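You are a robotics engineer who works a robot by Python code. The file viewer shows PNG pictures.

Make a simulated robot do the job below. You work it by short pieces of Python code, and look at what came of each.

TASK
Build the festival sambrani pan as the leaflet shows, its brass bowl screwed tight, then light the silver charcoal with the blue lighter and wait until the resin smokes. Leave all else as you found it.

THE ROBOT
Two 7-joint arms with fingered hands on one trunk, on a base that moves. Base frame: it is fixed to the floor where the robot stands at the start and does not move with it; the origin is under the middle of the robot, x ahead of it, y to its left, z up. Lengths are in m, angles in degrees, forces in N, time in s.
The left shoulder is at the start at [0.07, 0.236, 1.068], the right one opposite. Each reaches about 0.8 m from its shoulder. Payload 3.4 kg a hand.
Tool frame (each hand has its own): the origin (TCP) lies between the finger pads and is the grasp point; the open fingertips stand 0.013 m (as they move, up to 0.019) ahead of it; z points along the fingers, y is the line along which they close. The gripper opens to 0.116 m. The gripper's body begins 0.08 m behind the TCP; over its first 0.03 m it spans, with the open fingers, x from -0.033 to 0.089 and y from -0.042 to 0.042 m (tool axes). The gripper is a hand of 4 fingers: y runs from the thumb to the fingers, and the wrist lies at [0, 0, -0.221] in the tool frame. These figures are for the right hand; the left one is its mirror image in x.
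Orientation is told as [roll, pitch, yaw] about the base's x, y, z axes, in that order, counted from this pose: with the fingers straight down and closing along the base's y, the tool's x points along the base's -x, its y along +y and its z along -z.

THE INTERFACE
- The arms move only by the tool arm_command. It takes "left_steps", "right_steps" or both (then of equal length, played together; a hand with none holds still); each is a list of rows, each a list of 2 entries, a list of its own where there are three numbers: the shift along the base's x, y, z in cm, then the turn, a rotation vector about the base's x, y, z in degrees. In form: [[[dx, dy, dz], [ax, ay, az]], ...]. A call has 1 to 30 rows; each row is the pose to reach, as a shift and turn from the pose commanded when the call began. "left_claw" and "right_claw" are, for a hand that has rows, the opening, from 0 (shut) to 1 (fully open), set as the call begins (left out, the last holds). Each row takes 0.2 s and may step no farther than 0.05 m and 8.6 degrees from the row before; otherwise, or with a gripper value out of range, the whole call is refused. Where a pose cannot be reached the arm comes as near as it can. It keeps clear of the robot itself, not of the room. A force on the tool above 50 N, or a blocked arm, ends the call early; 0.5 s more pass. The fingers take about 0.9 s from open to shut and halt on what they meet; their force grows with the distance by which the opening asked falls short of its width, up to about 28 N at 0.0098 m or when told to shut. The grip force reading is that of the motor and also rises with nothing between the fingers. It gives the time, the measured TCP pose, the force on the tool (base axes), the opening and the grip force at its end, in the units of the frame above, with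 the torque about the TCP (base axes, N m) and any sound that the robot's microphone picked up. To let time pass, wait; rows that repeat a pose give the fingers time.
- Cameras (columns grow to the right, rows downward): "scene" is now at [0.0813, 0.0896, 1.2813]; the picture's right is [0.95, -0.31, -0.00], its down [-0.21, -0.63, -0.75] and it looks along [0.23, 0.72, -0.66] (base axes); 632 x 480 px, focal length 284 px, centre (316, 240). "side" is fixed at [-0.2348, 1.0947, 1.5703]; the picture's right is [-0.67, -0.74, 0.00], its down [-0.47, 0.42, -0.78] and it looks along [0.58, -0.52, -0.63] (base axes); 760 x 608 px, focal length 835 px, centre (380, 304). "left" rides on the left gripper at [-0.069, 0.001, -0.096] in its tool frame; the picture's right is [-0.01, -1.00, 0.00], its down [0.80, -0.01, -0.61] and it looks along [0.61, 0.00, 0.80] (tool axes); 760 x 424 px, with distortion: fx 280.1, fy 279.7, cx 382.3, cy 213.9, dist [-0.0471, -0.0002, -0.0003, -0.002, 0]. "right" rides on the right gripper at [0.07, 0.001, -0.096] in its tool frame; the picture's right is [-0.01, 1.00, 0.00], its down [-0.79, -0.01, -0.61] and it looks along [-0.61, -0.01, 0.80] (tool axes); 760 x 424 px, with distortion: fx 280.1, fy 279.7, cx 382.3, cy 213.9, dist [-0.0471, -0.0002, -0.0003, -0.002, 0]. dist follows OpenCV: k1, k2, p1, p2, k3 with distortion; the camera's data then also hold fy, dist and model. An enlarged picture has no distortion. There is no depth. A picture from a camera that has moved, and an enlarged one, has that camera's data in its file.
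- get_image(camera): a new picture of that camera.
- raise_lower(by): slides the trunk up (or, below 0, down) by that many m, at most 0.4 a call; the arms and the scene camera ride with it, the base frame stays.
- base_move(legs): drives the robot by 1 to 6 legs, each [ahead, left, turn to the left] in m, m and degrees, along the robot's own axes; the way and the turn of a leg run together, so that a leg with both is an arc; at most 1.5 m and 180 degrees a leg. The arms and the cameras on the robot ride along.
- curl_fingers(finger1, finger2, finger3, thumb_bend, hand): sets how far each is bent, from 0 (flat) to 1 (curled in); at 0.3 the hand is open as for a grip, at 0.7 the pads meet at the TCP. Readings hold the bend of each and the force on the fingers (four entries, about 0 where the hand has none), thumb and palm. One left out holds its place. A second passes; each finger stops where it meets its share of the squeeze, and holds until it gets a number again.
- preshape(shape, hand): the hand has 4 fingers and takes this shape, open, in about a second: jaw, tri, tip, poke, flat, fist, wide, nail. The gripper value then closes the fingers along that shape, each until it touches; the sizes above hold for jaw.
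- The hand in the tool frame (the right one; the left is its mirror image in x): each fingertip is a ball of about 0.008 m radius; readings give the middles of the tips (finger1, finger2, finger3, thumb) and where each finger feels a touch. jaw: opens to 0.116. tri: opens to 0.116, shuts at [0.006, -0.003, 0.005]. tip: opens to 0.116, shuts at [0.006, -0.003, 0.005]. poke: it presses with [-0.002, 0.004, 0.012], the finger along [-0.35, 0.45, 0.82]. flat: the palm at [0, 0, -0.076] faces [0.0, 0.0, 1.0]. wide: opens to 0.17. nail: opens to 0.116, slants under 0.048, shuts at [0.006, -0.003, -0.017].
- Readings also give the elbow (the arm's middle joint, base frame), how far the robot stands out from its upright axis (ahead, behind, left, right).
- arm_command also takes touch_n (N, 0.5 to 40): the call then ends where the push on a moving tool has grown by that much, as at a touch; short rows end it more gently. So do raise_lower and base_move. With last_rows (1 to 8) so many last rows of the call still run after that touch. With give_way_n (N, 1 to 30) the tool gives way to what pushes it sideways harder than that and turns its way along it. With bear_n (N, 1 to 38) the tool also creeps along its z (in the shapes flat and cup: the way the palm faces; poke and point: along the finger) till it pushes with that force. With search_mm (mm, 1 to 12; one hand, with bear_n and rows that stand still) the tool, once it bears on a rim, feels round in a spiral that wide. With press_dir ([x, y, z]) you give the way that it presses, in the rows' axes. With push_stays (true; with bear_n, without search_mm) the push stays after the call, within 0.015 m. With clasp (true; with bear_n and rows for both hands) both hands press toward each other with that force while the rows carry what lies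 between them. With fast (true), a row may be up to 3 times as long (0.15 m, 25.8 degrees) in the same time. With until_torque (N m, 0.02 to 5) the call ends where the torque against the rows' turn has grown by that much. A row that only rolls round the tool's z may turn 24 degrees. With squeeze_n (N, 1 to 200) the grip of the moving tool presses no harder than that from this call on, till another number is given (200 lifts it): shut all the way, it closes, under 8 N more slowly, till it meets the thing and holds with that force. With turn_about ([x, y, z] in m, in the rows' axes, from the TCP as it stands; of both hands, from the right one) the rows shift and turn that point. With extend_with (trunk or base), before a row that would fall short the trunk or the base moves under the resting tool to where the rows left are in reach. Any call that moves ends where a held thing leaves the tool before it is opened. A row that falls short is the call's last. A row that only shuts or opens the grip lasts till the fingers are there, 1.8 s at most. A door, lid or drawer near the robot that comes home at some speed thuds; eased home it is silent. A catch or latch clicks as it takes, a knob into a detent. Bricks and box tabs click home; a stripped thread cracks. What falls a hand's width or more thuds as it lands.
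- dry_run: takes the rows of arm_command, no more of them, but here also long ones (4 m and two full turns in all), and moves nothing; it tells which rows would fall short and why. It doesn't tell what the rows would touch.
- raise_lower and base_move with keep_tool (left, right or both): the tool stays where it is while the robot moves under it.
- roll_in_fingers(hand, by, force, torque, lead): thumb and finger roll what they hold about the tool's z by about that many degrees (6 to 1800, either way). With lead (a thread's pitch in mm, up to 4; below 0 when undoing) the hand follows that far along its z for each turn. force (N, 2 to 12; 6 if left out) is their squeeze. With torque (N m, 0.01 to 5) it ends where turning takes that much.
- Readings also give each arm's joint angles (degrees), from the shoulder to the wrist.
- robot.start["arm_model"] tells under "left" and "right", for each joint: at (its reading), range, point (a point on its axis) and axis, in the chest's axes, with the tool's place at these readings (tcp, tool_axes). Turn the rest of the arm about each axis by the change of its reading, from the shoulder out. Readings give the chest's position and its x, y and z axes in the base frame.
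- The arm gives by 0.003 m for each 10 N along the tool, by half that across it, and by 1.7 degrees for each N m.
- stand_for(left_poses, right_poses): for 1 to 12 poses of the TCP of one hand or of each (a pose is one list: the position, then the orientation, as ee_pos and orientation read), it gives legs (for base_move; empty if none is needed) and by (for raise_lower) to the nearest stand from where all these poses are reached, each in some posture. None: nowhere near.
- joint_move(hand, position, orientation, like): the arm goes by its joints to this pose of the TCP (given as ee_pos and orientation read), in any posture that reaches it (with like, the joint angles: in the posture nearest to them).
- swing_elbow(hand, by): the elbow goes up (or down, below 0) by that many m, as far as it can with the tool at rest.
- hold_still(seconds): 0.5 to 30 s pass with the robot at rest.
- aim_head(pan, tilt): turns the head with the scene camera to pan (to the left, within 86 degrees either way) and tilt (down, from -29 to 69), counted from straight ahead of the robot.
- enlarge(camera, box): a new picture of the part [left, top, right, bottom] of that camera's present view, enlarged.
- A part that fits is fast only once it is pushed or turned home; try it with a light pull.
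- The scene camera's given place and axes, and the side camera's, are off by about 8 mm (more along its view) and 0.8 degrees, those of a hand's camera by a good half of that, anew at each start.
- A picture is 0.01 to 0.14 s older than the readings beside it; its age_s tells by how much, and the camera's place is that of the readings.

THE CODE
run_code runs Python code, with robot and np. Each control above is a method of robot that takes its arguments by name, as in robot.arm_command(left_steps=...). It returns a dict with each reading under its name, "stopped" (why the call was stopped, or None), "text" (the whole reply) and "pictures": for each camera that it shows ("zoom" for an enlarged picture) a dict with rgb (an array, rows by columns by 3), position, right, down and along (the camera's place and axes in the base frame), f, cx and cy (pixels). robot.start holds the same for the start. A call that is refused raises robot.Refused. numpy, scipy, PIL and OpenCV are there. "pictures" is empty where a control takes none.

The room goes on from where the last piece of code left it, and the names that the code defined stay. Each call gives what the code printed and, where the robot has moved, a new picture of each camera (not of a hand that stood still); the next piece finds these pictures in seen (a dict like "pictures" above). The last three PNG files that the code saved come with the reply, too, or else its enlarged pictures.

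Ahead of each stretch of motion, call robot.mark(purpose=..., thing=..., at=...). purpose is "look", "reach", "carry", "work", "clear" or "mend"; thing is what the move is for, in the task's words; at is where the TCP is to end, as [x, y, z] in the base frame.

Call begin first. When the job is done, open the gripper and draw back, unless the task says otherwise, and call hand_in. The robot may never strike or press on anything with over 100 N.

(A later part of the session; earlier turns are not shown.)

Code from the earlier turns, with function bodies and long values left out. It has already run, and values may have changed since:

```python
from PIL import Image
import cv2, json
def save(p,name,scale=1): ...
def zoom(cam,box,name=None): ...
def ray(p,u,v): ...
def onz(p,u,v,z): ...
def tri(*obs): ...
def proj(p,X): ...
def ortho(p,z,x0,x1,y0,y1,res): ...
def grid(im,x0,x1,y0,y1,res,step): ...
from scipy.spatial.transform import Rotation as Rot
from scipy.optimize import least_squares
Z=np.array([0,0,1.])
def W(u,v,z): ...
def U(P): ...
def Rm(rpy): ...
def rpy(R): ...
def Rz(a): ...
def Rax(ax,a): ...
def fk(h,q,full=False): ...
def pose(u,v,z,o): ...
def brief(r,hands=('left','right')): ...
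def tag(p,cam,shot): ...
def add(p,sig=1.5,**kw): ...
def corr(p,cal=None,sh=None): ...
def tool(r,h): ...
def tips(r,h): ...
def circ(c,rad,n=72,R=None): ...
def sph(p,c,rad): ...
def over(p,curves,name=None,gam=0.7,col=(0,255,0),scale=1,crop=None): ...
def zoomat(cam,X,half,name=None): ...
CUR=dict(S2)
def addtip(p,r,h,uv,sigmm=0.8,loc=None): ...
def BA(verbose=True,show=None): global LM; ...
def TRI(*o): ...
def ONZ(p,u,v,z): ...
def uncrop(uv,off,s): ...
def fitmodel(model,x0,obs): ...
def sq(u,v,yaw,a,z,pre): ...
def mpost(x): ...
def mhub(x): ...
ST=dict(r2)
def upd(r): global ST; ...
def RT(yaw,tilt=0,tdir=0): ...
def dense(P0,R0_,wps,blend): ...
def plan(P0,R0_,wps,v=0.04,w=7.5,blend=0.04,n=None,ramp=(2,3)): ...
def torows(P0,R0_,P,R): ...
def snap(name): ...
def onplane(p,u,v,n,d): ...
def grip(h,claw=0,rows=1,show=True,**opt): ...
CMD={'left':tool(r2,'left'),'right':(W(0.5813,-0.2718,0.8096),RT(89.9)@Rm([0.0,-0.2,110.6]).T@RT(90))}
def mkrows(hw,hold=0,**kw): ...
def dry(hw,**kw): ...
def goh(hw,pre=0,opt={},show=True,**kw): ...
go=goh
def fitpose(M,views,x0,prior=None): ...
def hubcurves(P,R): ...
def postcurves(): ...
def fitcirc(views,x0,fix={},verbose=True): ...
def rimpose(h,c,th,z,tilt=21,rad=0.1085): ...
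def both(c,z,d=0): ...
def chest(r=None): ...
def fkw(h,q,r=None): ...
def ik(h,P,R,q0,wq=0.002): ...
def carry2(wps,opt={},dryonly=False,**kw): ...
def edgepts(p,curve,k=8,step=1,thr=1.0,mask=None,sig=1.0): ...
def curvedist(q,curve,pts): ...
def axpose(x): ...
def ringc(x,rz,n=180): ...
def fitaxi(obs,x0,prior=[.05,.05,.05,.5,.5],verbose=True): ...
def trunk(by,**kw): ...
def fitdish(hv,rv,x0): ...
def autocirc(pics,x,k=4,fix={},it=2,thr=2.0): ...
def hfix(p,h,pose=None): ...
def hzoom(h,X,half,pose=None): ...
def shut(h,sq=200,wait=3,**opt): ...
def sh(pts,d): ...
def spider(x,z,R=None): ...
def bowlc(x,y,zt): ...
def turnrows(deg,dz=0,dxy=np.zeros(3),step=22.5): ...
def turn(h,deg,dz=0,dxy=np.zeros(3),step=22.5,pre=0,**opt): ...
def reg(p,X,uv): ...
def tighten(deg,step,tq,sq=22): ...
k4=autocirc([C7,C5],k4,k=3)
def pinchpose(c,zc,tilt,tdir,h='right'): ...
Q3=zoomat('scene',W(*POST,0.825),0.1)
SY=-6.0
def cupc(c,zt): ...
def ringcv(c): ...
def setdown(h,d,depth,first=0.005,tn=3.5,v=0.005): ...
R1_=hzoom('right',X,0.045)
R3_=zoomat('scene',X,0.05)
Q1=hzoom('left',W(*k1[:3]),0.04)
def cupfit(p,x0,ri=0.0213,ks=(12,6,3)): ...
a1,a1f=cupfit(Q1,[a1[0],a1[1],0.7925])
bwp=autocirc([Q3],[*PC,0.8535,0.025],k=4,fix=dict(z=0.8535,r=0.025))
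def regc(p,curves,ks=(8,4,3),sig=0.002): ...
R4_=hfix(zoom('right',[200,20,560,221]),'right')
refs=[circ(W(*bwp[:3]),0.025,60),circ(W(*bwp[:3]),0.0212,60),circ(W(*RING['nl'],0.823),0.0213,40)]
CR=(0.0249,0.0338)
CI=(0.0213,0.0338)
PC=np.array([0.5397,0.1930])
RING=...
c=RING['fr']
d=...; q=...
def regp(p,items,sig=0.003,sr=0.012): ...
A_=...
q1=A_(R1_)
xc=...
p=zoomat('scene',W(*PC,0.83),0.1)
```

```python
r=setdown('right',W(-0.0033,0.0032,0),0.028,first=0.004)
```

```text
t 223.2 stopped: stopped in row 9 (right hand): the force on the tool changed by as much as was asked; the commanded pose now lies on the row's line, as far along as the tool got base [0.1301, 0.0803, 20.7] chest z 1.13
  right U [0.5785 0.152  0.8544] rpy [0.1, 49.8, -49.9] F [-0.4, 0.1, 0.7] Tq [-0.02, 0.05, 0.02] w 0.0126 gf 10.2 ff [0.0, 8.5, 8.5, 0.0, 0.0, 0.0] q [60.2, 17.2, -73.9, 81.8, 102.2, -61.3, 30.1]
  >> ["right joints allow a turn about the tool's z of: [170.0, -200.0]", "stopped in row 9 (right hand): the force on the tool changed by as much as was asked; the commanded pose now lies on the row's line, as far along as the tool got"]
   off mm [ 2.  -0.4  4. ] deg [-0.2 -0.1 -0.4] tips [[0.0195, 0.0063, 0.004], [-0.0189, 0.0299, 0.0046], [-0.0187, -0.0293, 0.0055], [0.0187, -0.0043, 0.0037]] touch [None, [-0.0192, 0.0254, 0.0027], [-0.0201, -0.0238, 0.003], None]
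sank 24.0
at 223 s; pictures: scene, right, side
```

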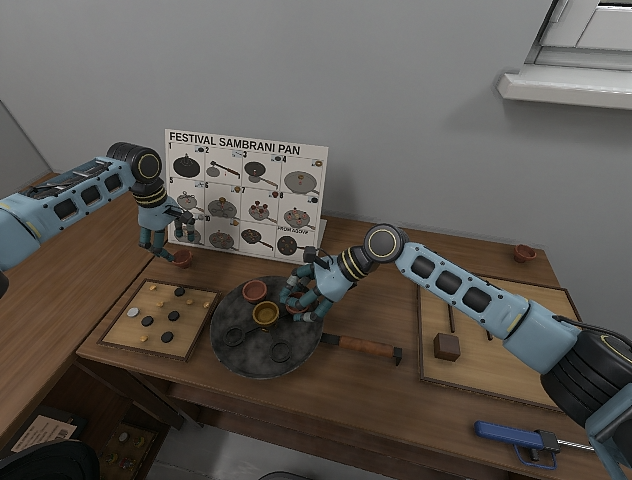

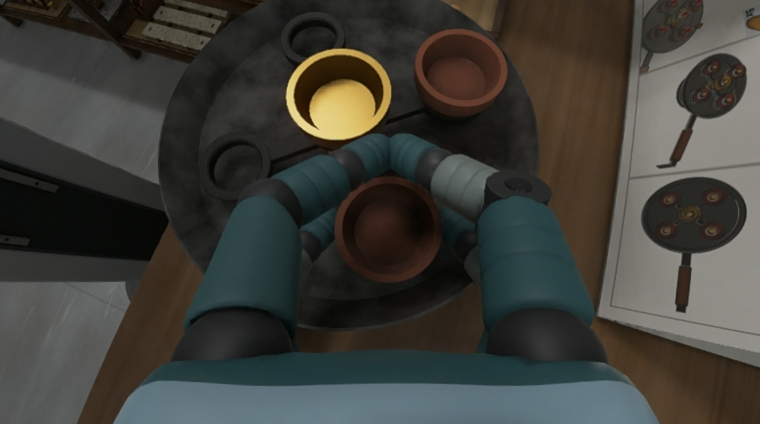

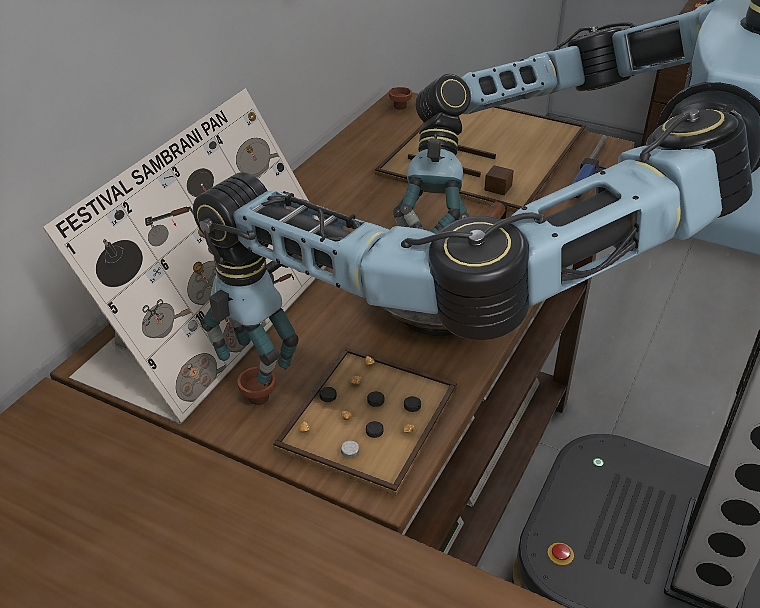

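```python
snap('S51')
CMD['right']=(CMD['right'][0]+W(0.0015,-0.0005,0),Rz(-0.4)@CMD['right'][1])
Pr=CMD['right'][0];g4=pinchpose(k4,0.789,55,-16)
hw={'right':[(Pr+W(0.005,-0.012,0.05),None),pinchpose([0.76,-0.14],0.885,52,40),(g4[0]+0.045*Z,g4[1])],'left':[(W(0.6773,0.4736,0.7937),None)]}
dry(hw)
robot.mark(purpose='reach',thing='clay cups',at=g4[0].tolist())
r=go(hw,pre=1,opt=dict(right_claw=0.57),blend=0.03,v=0.045,w=8.2)
```

```text
21 rows: ['every row is in reach'] []
t 231.3 stopped: None base [0.1301, 0.0802, 20.7] chest z 1.1311
  right U [ 0.9069 -0.4024  0.8522] rpy [0.1, 55.1, -175.1] F [0.4, -0.5, 0.5] Tq [0.0, 0.0, 0.02] w 0.0666 gf 0.1 ff [0.2, 0.0, 0.1, 0.0, 0.0, 0.1] q [60.1, 38.3, -59.0, 48.6, 33.0, -34.0, 130.3]
  left U [0.676  0.4749 0.7936] rpy [-0.5, 0.0, -79.6] F [-0.4, 0.8, -0.3] Tq [0.0, 0.01, -0.02] w 0.0554 gf 0.1 ff [0.0, 0.0, 0.1, 0.1, 0.1, 0.0] q [65.4, 58.2, -73.2, 66.8, 79.8, -81.2, -2.7]
  >> ["left joints allow a turn about the tool's z of: [170.0, -170.0]", "right joints allow a turn about the tool's z of: [170.0, -350.0]"]
   off mm [ 0.3 -2.   0.1] deg [-0.1 -0.1  0.4] tips [[0.0188, 0.0413, 0.0053], [-0.0183, 0.0416, 0.0049], [-0.0186, -0.0414, 0.0053], [0.019, -0.0415, 0.0046]] touch None
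   off mm [-1.3  1.3 -0.1] deg [ 0.1  0.5 -0. ] tips [[-0.0191, 0.0362, 0.0053], [0.0193, 0.0363, 0.0045], [0.0181, -0.0359, 0.0044], [-0.019, -0.0356, 0.0038]] touch None
at 231 s; pictures: scene, right, left, side
```

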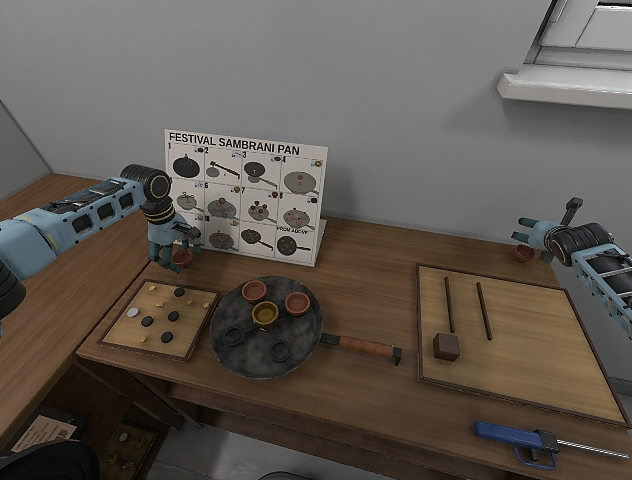

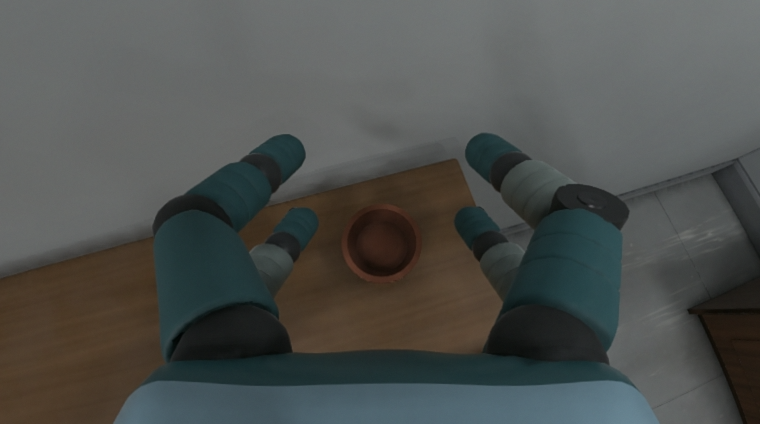

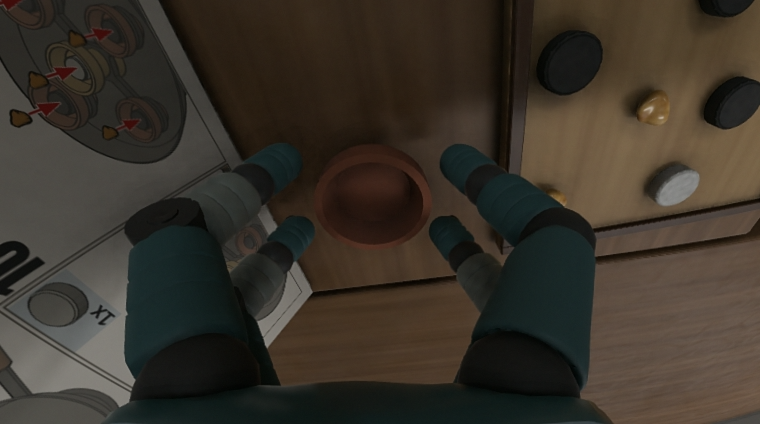

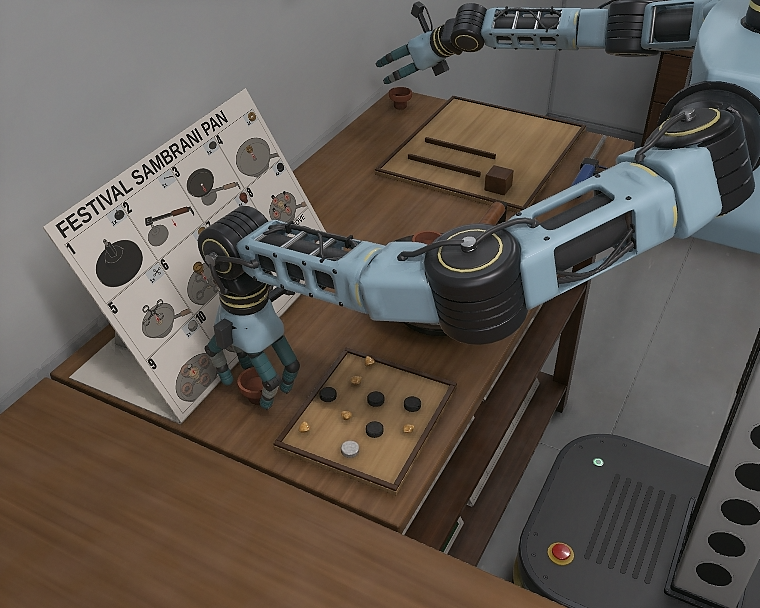

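```python
snap('S52')
Q2=hzoom('right',W(*k4[:3]),0.04);a4,a4f=cupfit(Q2,[k4[0],k4[1],0.7935],ks=(16,6,3));print(a4)
over(Q2,[circ(W(*a4f[:3]),a4f[3]),circ(W(*a4f[:3]),0.0249)],'z1.png')
```

```text
circle [ 0.9006 -0.3962  0.7959  0.0213] sd [0.08 0.05 0.3 ] rms 0.14
[ 0.901  -0.3963  0.7935  0.0213]
at 231 s; pictures: z1.png
```

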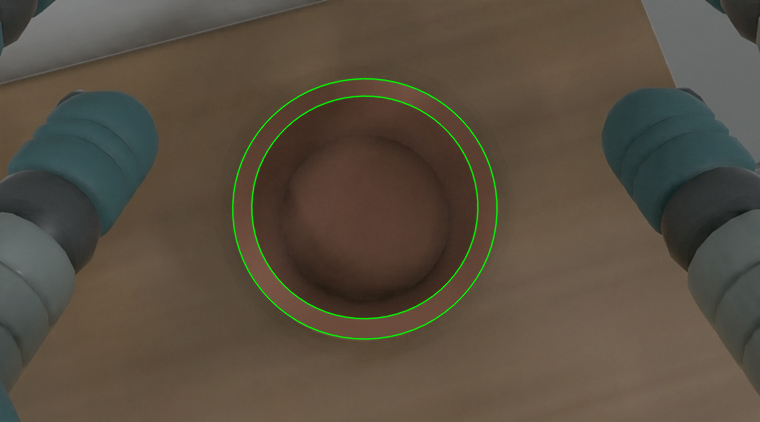

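```python
g4=pinchpose([0.9008,-0.3962],0.7897,55,-16)
r=go({'right':[g4],'left':[(CMD['left'][0],None)]},v=0.014,opt=dict(left_claw=0,squeeze_n=10))
r=shut('right',sq=10,wait=2)
print(ST['left_finger forces'],ST.get('left_touch'))
```

```text
t 233.6 stopped: None base [0.1301, 0.0803, 20.7] chest z 1.1311
  right U [ 0.9072 -0.3967  0.8079] rpy [0.1, 54.9, -175.4] F [0.2, 1.0, 0.2] Tq [-0.01, 0.0, -0.04] w 0.0666 gf 0.1 ff [0.0, 0.1, 0.0, 0.0, 0.0, 0.0] q [58.3, 32.5, -58.6, 38.8, 30.3, -27.5, 130.6]
  left U [0.6761 0.475  0.7934] rpy [-0.5, 0.0, -79.6] F [0.9, -0.2, -0.2] Tq [-0.01, -0.02, 0.04] w 0.0343 gf 7.3 ff [4.8, 5.5, 4.6, 0.0, 5.8, 0.0] q [65.4, 58.2, -73.2, 66.8, 79.8, -81.2, -2.7]
  >> ["left joints allow a turn about the tool's z of: [170.0, -170.0]", "right joints allow a turn about the tool's z of: [170.0, -360.0]"]
   off mm [-0.5  1.5  0.1] deg [-0.   0.1  0.1] tips [[0.0188, 0.0413, 0.0053], [-0.0183, 0.0416, 0.0049], [-0.0186, -0.0414, 0.0053], [0.019, -0.0415, 0.0046]] touch None
   off mm [-1.2  1.4 -0.3] deg [ 0.1  0.5 -0. ] tips [[-0.0186, 0.0234, 0.0038], [0.0186, 0.0237, 0.0046], [0.0193, -0.0223, 0.0052], [-0.0193, -0.0238, 0.0044]] touch [[-0.0144, 0.0207, 0.0048], [0.0157, 0.0187, 0.0045], [0.0136, -0.0211, 0.0034], [-0.0169, -0.0187, 0.0046]]
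t 238.9 stopped: None base [0.1301, 0.0803, 20.7] chest z 1.1311
  right U [ 0.9071 -0.3968  0.8075] rpy [0.1, 54.9, -175.4] F [-0.6, 0.8, -1.5] Tq [0.0, -0.02, 0.02] w 0.0131 gf 9.9 ff [0.1, 8.7, 8.7, 0.0, 0.1, 0.1] q [58.2, 32.6, -58.6, 38.8, 30.3, -27.5, 130.6]
  >> ["right joints allow a turn about the tool's z of: [170.0, -360.0]"]
   tips [[0.0191, 0.0065, 0.0045], [-0.0183, 0.03, 0.0046], [-0.0186, -0.029, 0.004], [0.0186, -0.0042, 0.0044]] touch [None, [-0.0173, 0.026, 0.0045], [-0.0192, -0.0234, 0.0039], None]
[4.8, 5.7, 4.6, 0.0, 5.7, 0.0] [[-0.0139, 0.0203, 0.0033], [0.0158, 0.0194, 0.0038], [0.0139, -0.0198, 0.0039], [-0.0168, -0.0189, 0.0045]]
at 239 s; pictures: scene, right, left, side
```

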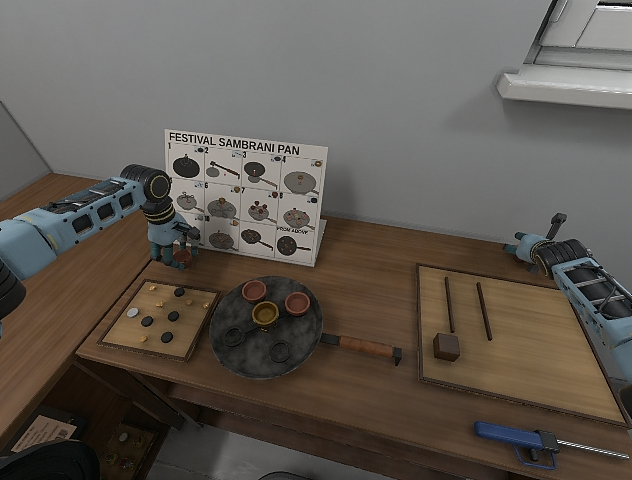

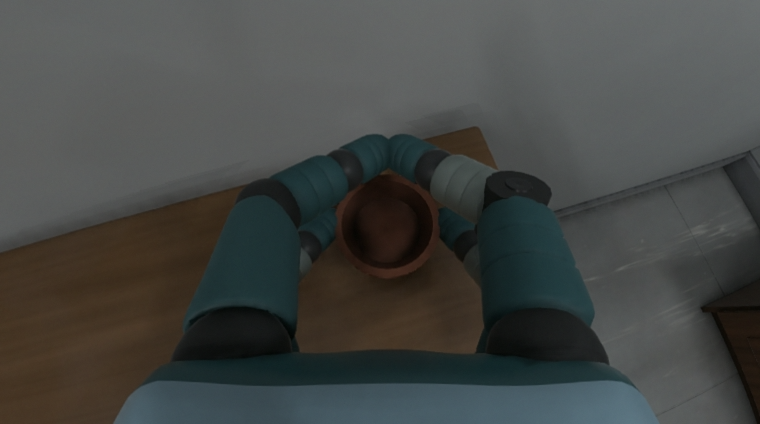

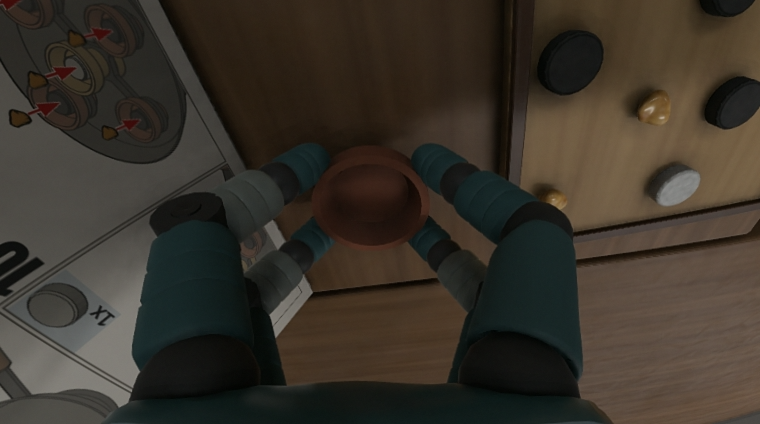

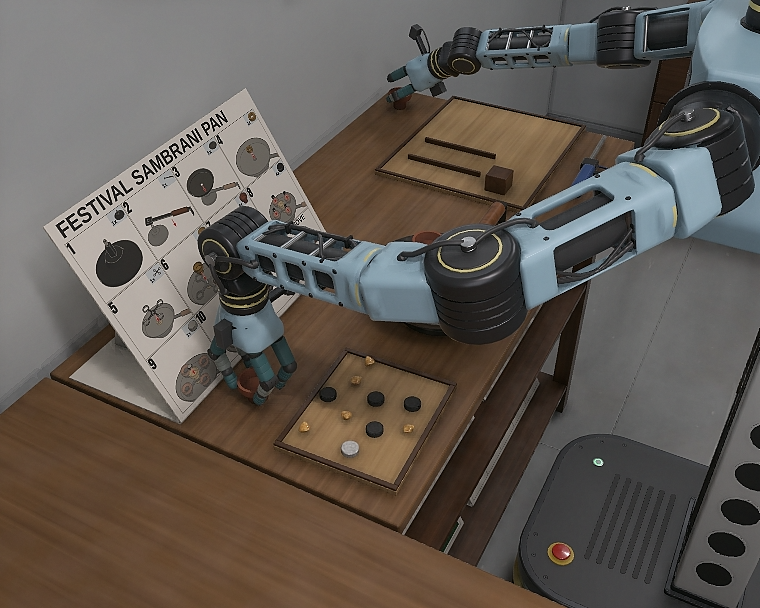

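```python
snap('S53')
Pl=CMD['left'][0];Pr=CMD['right'][0]
hw={'left':[(Pl+W(-0.015,-0.005,0.09),None),(W(*RING['nl'],0.887),RT(-51)),(W(*RING['nl'],0.864),RT(-51))],'right':[(Pr+W(-0.02,0.005,0.07),None),pinchpose([0.60,-0.04],0.885,55,55)]}
dry(hw)
for td in (55,70): dry({'right':hw['right']+[pinchpose(RING['nr'],0.88,55,td),pinchpose(RING['nr'],0.836,55,td)]},n=30)
```

```text
16 rows: ['every row is in reach'] []
30 rows: ['every row is in reach'] []
30 rows: ['every row is in reach'] []
at 243 s; pictures: scene, side
```

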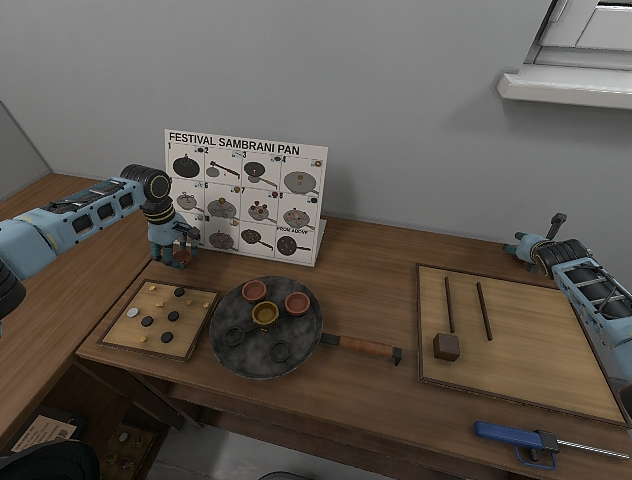

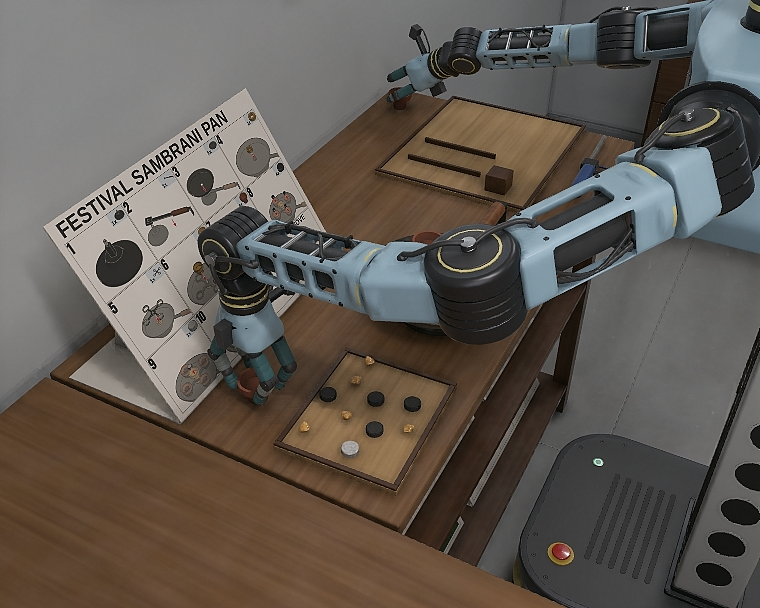

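```python
robot.mark(purpose='carry',thing='clay cups',at=W(*RING['nl'],0.842).tolist())
r=go(hw,blend=0.03,v=0.034,ramp=(3,4))
```

```text
t 249.4 stopped: None base [0.1301, 0.0803, 20.7] chest z 1.13
  left U [0.4955 0.2463 0.8631] rpy [-0.5, 0.1, -30.5] F [0.5, 0.0, -1.1] Tq [0.01, -0.01, -0.01] w 0.033 gf 6.5 ff [5.4, 6.6, 5.4, 0.0, 6.5, 0.0] q [65.9, 67.9, -74.2, 133.9, 79.3, -91.4, 103.6]
  right U [ 0.6038 -0.0336  0.9032] rpy [0.3, 54.9, -104.3] F [0.1, 0.0, -0.6] Tq [-0.01, 0.01, -0.04] w 0.0131 gf 10.0 ff [0.0, 8.7, 8.7, 0.1, 0.1, 0.0] q [51.4, 64.7, -70.1, 130.4, 55.5, -34.2, 104.9]
  >> ["left joints allow a turn about the tool's z of: [270.0, -70.0]", "right joints allow a turn about the tool's z of: [120.0, -360.0]"]
   off mm [-1.4  0.5 -0.9] deg [-0.2  0.5  0.1] tips [[-0.0186, 0.0234, 0.0038], [0.0186, 0.0237, 0.0046], [0.0193, -0.0223, 0.0052], [-0.0193, -0.0238, 0.0044]] touch [[-0.0141, 0.0195, 0.004], [0.016, 0.019, 0.0041], [0.0147, -0.0189, 0.005], [-0.0153, -0.0194, 0.0039]]
   off mm [-0.3  0.5  0.1] deg [-0.2 -0.1  0. ] tips [[0.0191, 0.0065, 0.0045], [-0.0183, 0.03, 0.0046], [-0.0186, -0.029, 0.004], [0.0186, -0.0042, 0.0044]] touch [None, [-0.0182, 0.0251, 0.0044], [-0.0187, -0.0228, 0.004], None]
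at 250 s; pictures: scene, right, left, side
```

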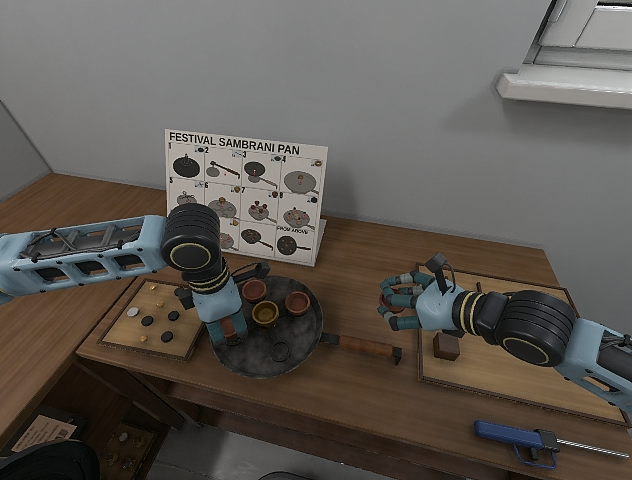

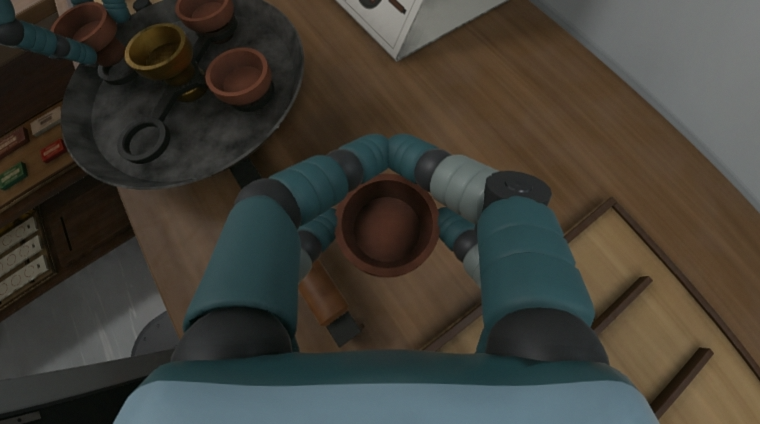

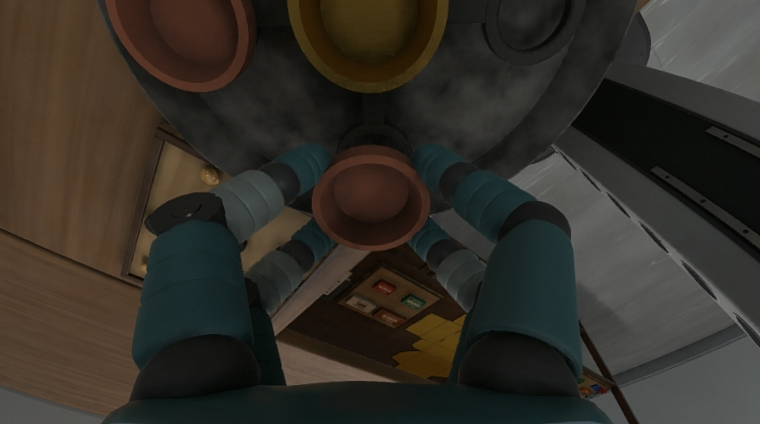

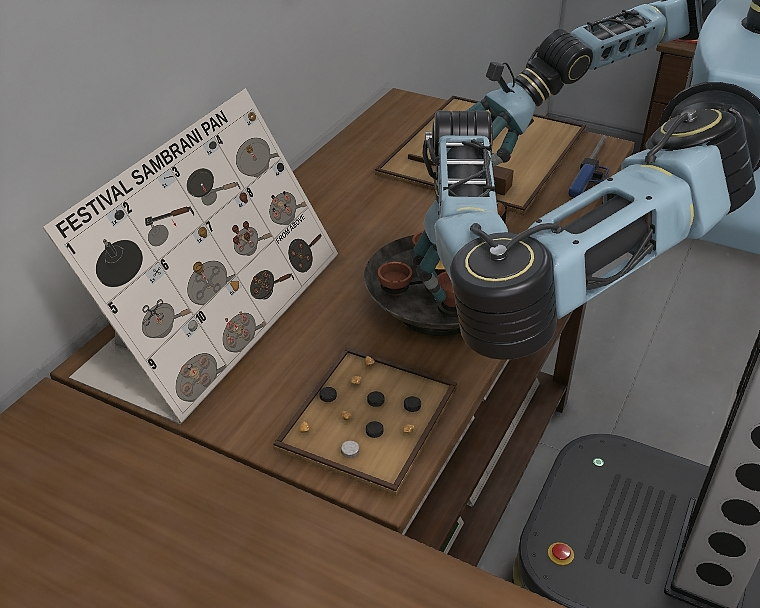

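```python
snap('S54')
c=RING['nl'];X=W(*c,0.84)
R1_=hzoom('left',X,0.04);R3_=zoomat('scene',X,0.045);R2_=zoomat('right',X,0.045)
cc=cupc(c,0.864)+ringcv(c)
over(R1_,cc,'z1.png',gam=0.5);over(R2_,cc,'z2.png',gam=0.5);over(R3_,cc,'z3.png',gam=0.5)
```

```text
at 253 s; pictures: z1.png, z2.png, z3.png
```

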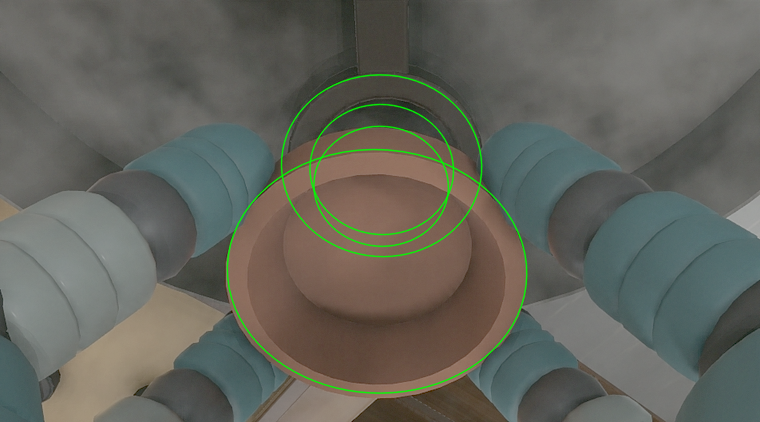

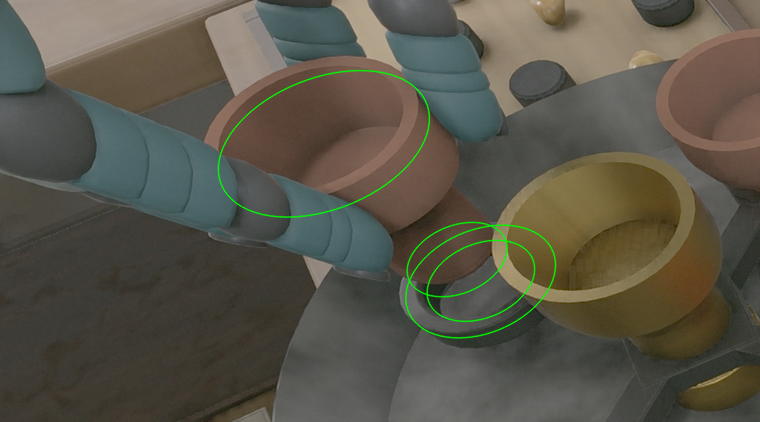

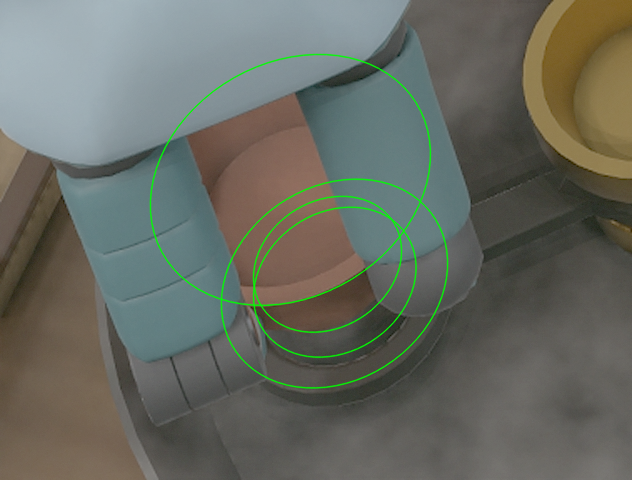

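```python
r=setdown('left',W(-0.0001,-0.0012,0),0.027)
```

```text
t 256.8 stopped: stopped in row 8 (left hand): the force on the tool changed by as much as was asked; the commanded pose now lies on the row's line, as far along as the tool got base [0.1301, 0.0803, 20.7] chest z 1.13
  left U [0.4961 0.245  0.8406] rpy [-0.5, 0.1, -30.5] F [-0.6, 0.0, -0.8] Tq [-0.01, 0.02, 0.04] w 0.0333 gf 7.7 ff [6.4, 7.4, 5.7, 0.0, 7.8, 0.1] q [63.2, 67.1, -76.1, 132.9, 75.4, -89.0, 103.6]
  >> ["left joints allow a turn about the tool's z of: [270.0, -70.0]", "stopped in row 8 (left hand): the force on the tool changed by as much as was asked; the commanded pose now lies on the row's line, as far along as the tool got"]
   off mm [-0.7  0.4  3.6] deg [-0.2  0.5  0.1] tips [[-0.0186, 0.0234, 0.0038], [0.0186, 0.0237, 0.0046], [0.0194, -0.023, 0.0038], [-0.0193, -0.0238, 0.0044]] touch [[-0.0141, 0.0199, 0.0039], [0.0164, 0.0193, 0.0038], [0.0142, -0.0192, 0.0043], [-0.0165, -0.0186, 0.004]]
sank 23.4
at 257 s; pictures: scene, left, side
```

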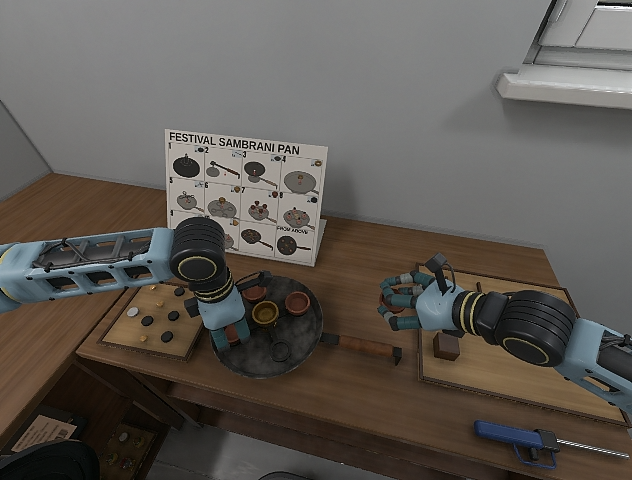

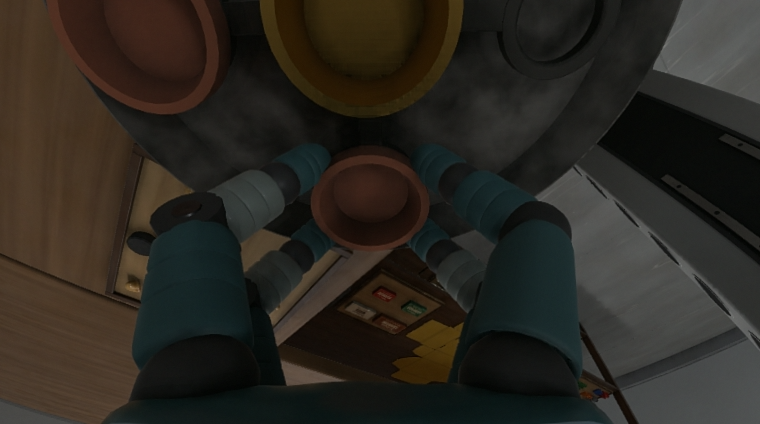

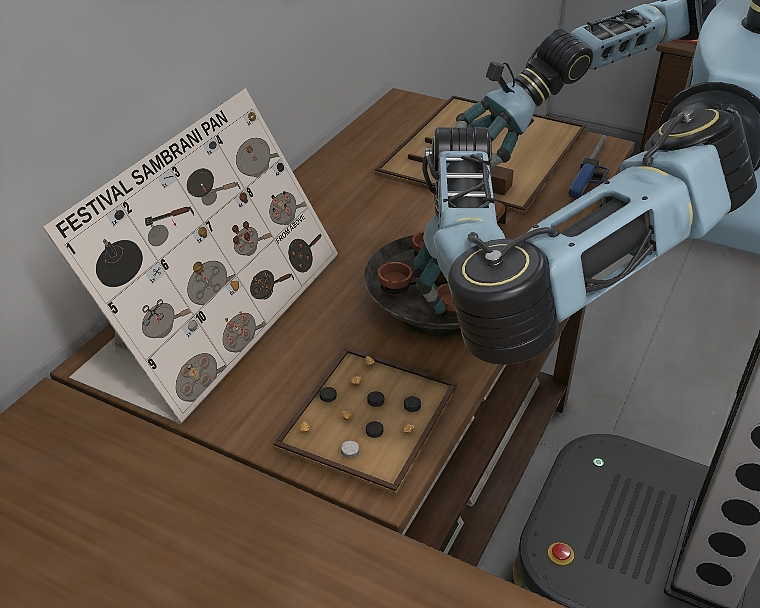

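```python
snap('S55')
import inspect
print(CUR.keys())
print(U(CMD['left'][0]), U(CMD['right'][0]))
```

```text
dict_keys(['scene', 'right', 'left', 'side'])
[0.4968 0.2446 0.8406] [ 0.6041 -0.0341  0.9031]
at 257 s; pictures: none, as the robot has not moved
```

```python
Image.fromarray(CUR['scene']['rgb']).resize((1264,960),Image.BICUBIC).save('z1.png')
Image.fromarray(CUR['side']['rgb']).save('z2.png')
Image.fromarray(CUR['left']['rgb']).save('z3.png')
print(LM)
```

```text
{'BW': array([0.6941, 0.0162, 0.7956]), 'Ca': array([0.3119, 0.6096, 0.7707]), 'Cb': array([0.3123, 0.5427, 0.7707]), 'Cc': array([0.3514, 0.5724, 0.7706]), 'Cd': array([0.4003, 0.6141, 0.7706]), 'Cs': array([0.3081, 0.6541, 0.7707]), 'DH': array([0.7654, 0.3017, 0.7606]), 'Hfl': array([0.6174, 0.0706, 0.8114]), 'Hfr': array([0.6301, 0.035 , 0.8118]), 'Hhfl': array([0.6104, 0.0557, 0.8118]), 'Hhfr': array([0.6157, 0.0417, 0.8118]), 'Hhnl': array([0.5963, 0.0504, 0.812 ]), 'Hhnr': array([0.6017, 0.0365, 0.8119]), 'Hnl': array([0.5817, 0.0573, 0.8117]), 'Hnr': array([0.595 , 0.0222, 0.812 ]), 'K1': array([0.4661, 0.6798, 0.793 ]), 'K2': array([0.5089, 0.5954, 0.792 ]), 'K3': array([0.9174, 0.1004, 0.7919]), 'K4': array([ 0.982 , -0.0592,  0.792 ]), 'LBL': array([0.4942, 0.7848, 0.7627]), 'LBR': array([0.6474, 0.3928, 0.7628]), 'LTL': array([0.6341, 0.839 , 1.0231]), 'LTR': array([0.786 , 0.4468, 1.0232]), 'LTfl': array([0.3795, 0.7193, 0.769 ]), 'LTfr': array([0.4579, 0.5368, 0.7689]), 'LTnl': array([0.2229, 0.6543, 0.7689]), 'LTnr': array([0.3009, 0.4701, 0.769 ]), 'PT': array([0.4404, 0.3702, 0.8355]), 'Pbfr': array([0.4483, 0.3657, 0.7941]), 'Pbnl': array([0.4311, 0.3738, 0.7923]), 'Pbnr': array([0.4365, 0.3609, 0.7927]), 'Ptfl': array([0.444 , 0.3794, 0.8209]), 'Ptfr': array([0.4493, 0.3664,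 0.8209]), 'Ptnl': array([0.4313, 0.3737, 0.8206]), 'Ptnr': array([0.4365, 0.3612, 0.821 ]), 'R1': array([0.373 , 0.6751, 0.7725]), 'R2': array([0.3537, 0.6217, 0.7719]), 'R3': array([0.395 , 0.5702, 0.7718]), 'R4': array([0.4108, 0.532 , 0.7724]), 'R5': array([0.2834, 0.578 , 0.772 ]), 'SP': array([0.7362, 0.1023, 0.7775]), 'Sc': array([ 0.8096, -0.0964,  0.7721]), 'Sfl': array([ 0.8326, -0.0326,  0.7709]), 'Sfr': array([ 0.8744, -0.1193,  0.7707])}
at 257 s; pictures: z1.png, z2.png, z3.png
```

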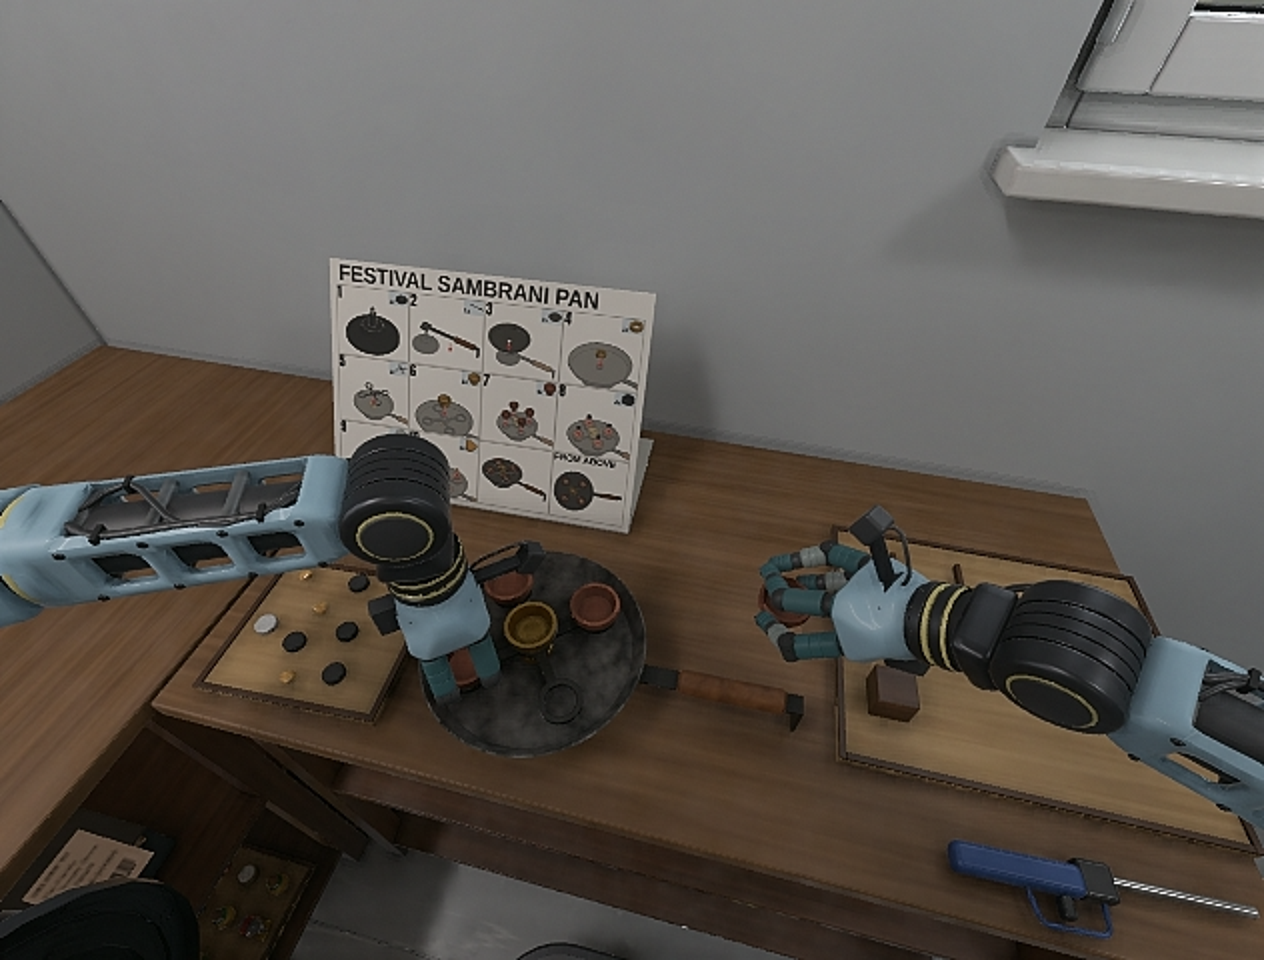

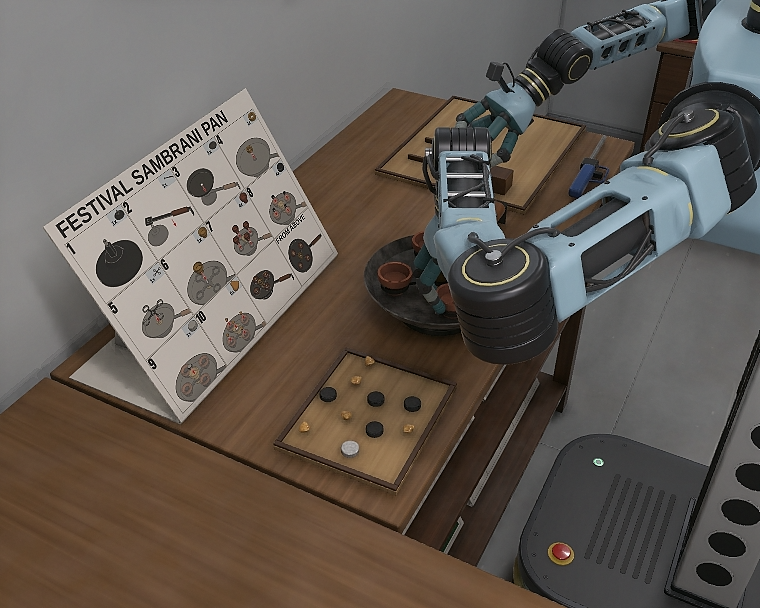

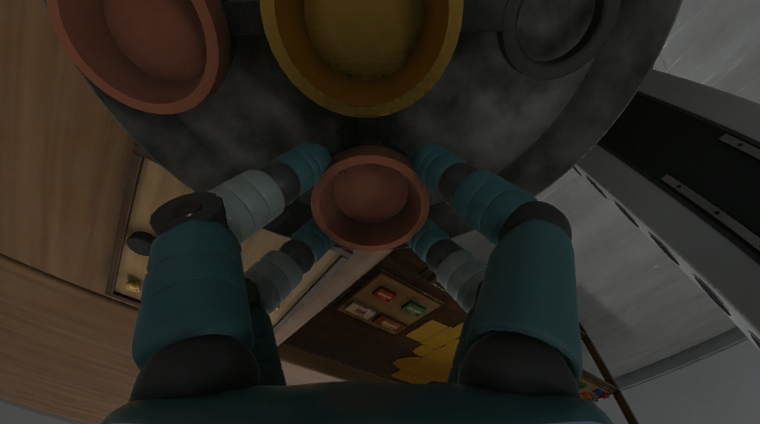

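```python
pa=zoomat('side',W(0.52,0.44,0.772),0.075);pb=zoomat('scene',W(0.52,0.44,0.772),0.085)
save(pa,'z1.png');save(pb,'z2.png')
pl=zoom('side',[160,170,330,410]);save(pl,'z3.png')
print(pa['rgb'].shape,pb['rgb'].shape)
```

```text
(608, 760, 3) (480, 632, 3)
at 262 s; pictures: z1.png, z2.png, z3.png
```

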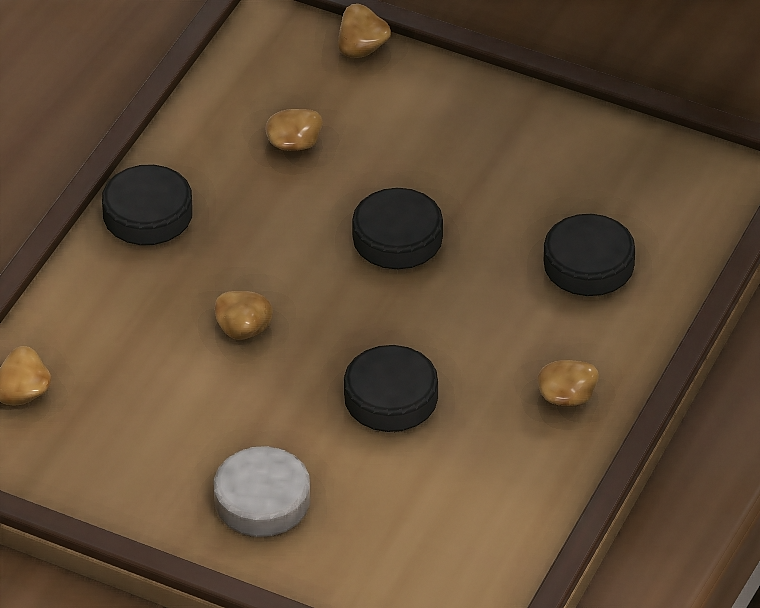

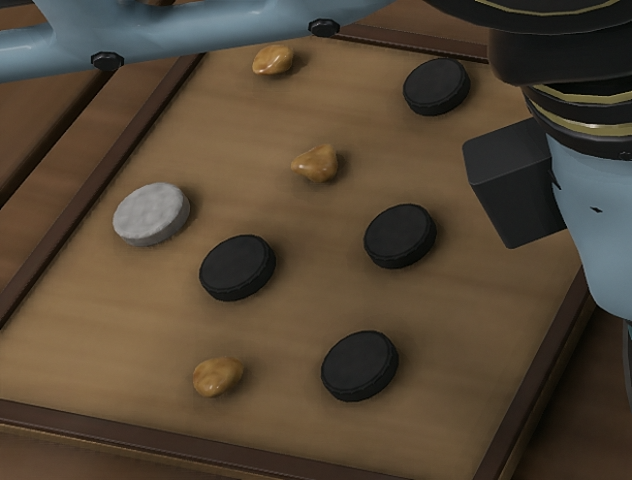

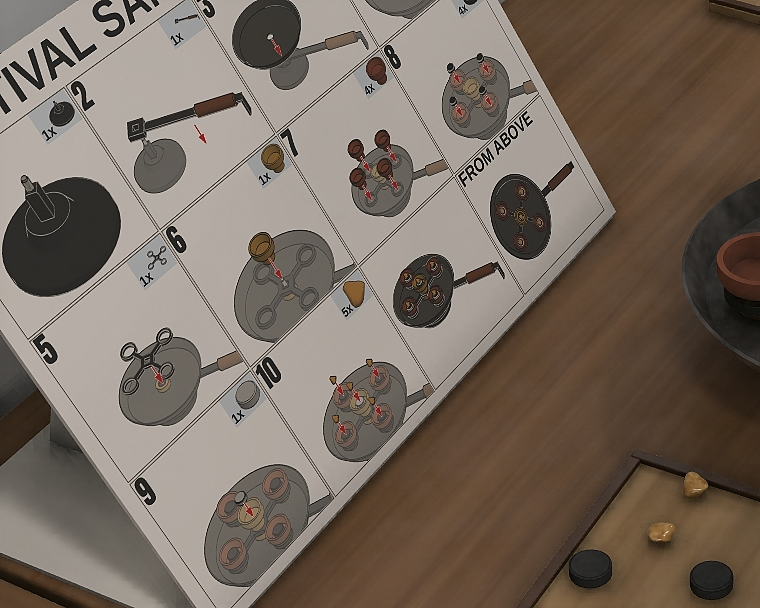

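```python
from scipy.spatial import ConvexHull
def blob(p,X,kind='black'):
    im=cv2.GaussianBlur(p['rgb'].astype(np.float32),(0,0),0.8);d=im[...,0]-im[...,2]
    uv=proj(corr(p),X)[0]
    if kind=='black': m=(d<22)&(im[...,0]<85)
    else: m=(d<25)&(im[...,0]>80)
    n,lab=cv2.connectedComponents(m.astype(np.uint8));l=lab[int(uv[1]),int(uv[0])]
    c=max(cv2.findContours((lab==l).astype(np.uint8),cv2.RETR_EXTERNAL,cv2.CHAIN_APPROX_NONE)[0],key=len)[:,0].astype(float)
    return c
def cylsil(q,x):
    pts=np.vstack([proj(q,circ(W(x[0],x[1],x[2]),x[4],90)),proj(q,circ(W(x[0],x[1],x[3]),x[4],90))])
    return pts[ConvexHull(pts).vertices].astype(np.float32)
def cylfit(views,x0,z0=None):
    qs=[(corr(p),c[::3]) for p,c in views]
    def f(x):
        r=[]
        for q,c in qs:
            h=cylsil(q,x);hh=ConvexHull(h);r.append((c@hh.equations[:,:2].T+hh.equations[:,2]).max(1)+0.5)
        r=np.concatenate(r)
        return r if z0 is None else np.append(r,(x[2]-z0)*2e4)
    s=least_squares(f,x0,x_scale=0.001,loss='soft_l1',diff_step=1e-4);return s.x,np.sqrt(np.mean(s.fun**2))
CH={}
for k in ['Ca','Cb','Cc','Cd','Cs']:
    u=U(LM[k]);X=W(u[0],u[1],0.774);kind='silver' if k=='Cs' else 'black'
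    vs=[(p,blob(p,X,kind)) for p in (pa,pb)]
    x,e=cylfit(vs,[u[0],u[1],0.766,0.776,0.013]);CH[k]=x;print(k,x,e)
    for v_ in vs: print('    ',cylfit([v_],x,0.766))
```

```text
Ca [0.5055 0.4619 0.7671 0.7732 0.0115] 0.6510865840462546
     (array([0.5059, 0.461 , 0.766 , 0.7722, 0.0114]), np.float64(0.2935628533852206))
     (array([0.5062, 0.4628, 0.766 , 0.7716, 0.0118]), np.float64(0.6863948951221724))
Cb [0.4824 0.3992 0.7672 0.7733 0.0116] 0.5299324502495684
     (array([0.4828, 0.3982, 0.766 , 0.7722, 0.0115]), np.float64(0.35969751850588844))
     (array([0.4828, 0.3999, 0.766 , 0.7722, 0.0117]), np.float64(0.5903707808638627))
Cc [0.5294 0.4132 0.7669 0.7731 0.0116] 0.8399280717989065
     (array([0.5298, 0.4124, 0.766 , 0.7722, 0.0115]), np.float64(0.318268677980418))
     (array([0.5298, 0.4137, 0.766 , 0.7723, 0.0118]), np.float64(0.8829300021016863))
Cd [ 0.6131  0.4351  0.6636  0.7508 -0.026 ] 34.160454708072436
     (array([ 0.5931,  0.4342,  0.766 ,  0.7732, -0.0136]), np.float64(13.519594472190459))
     (array([ 0.563 ,  0.3751,  0.766 ,  0.8428, -0.0219]), np.float64(33.074561894531215))
Cs [0.5169 0.5055 0.769  0.774  0.0112] 2.5915971257020423
     (array([0.5179, 0.5038, 0.766 , 0.7718, 0.0112]), np.float64(1.958218302155809))
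     (array([0.5198, 0.5109, 0.766 , 0.7666, 0.0116]), np.float64(1.5978035372428028))
at 262 s; pictures: none, as the robot has not moved
```

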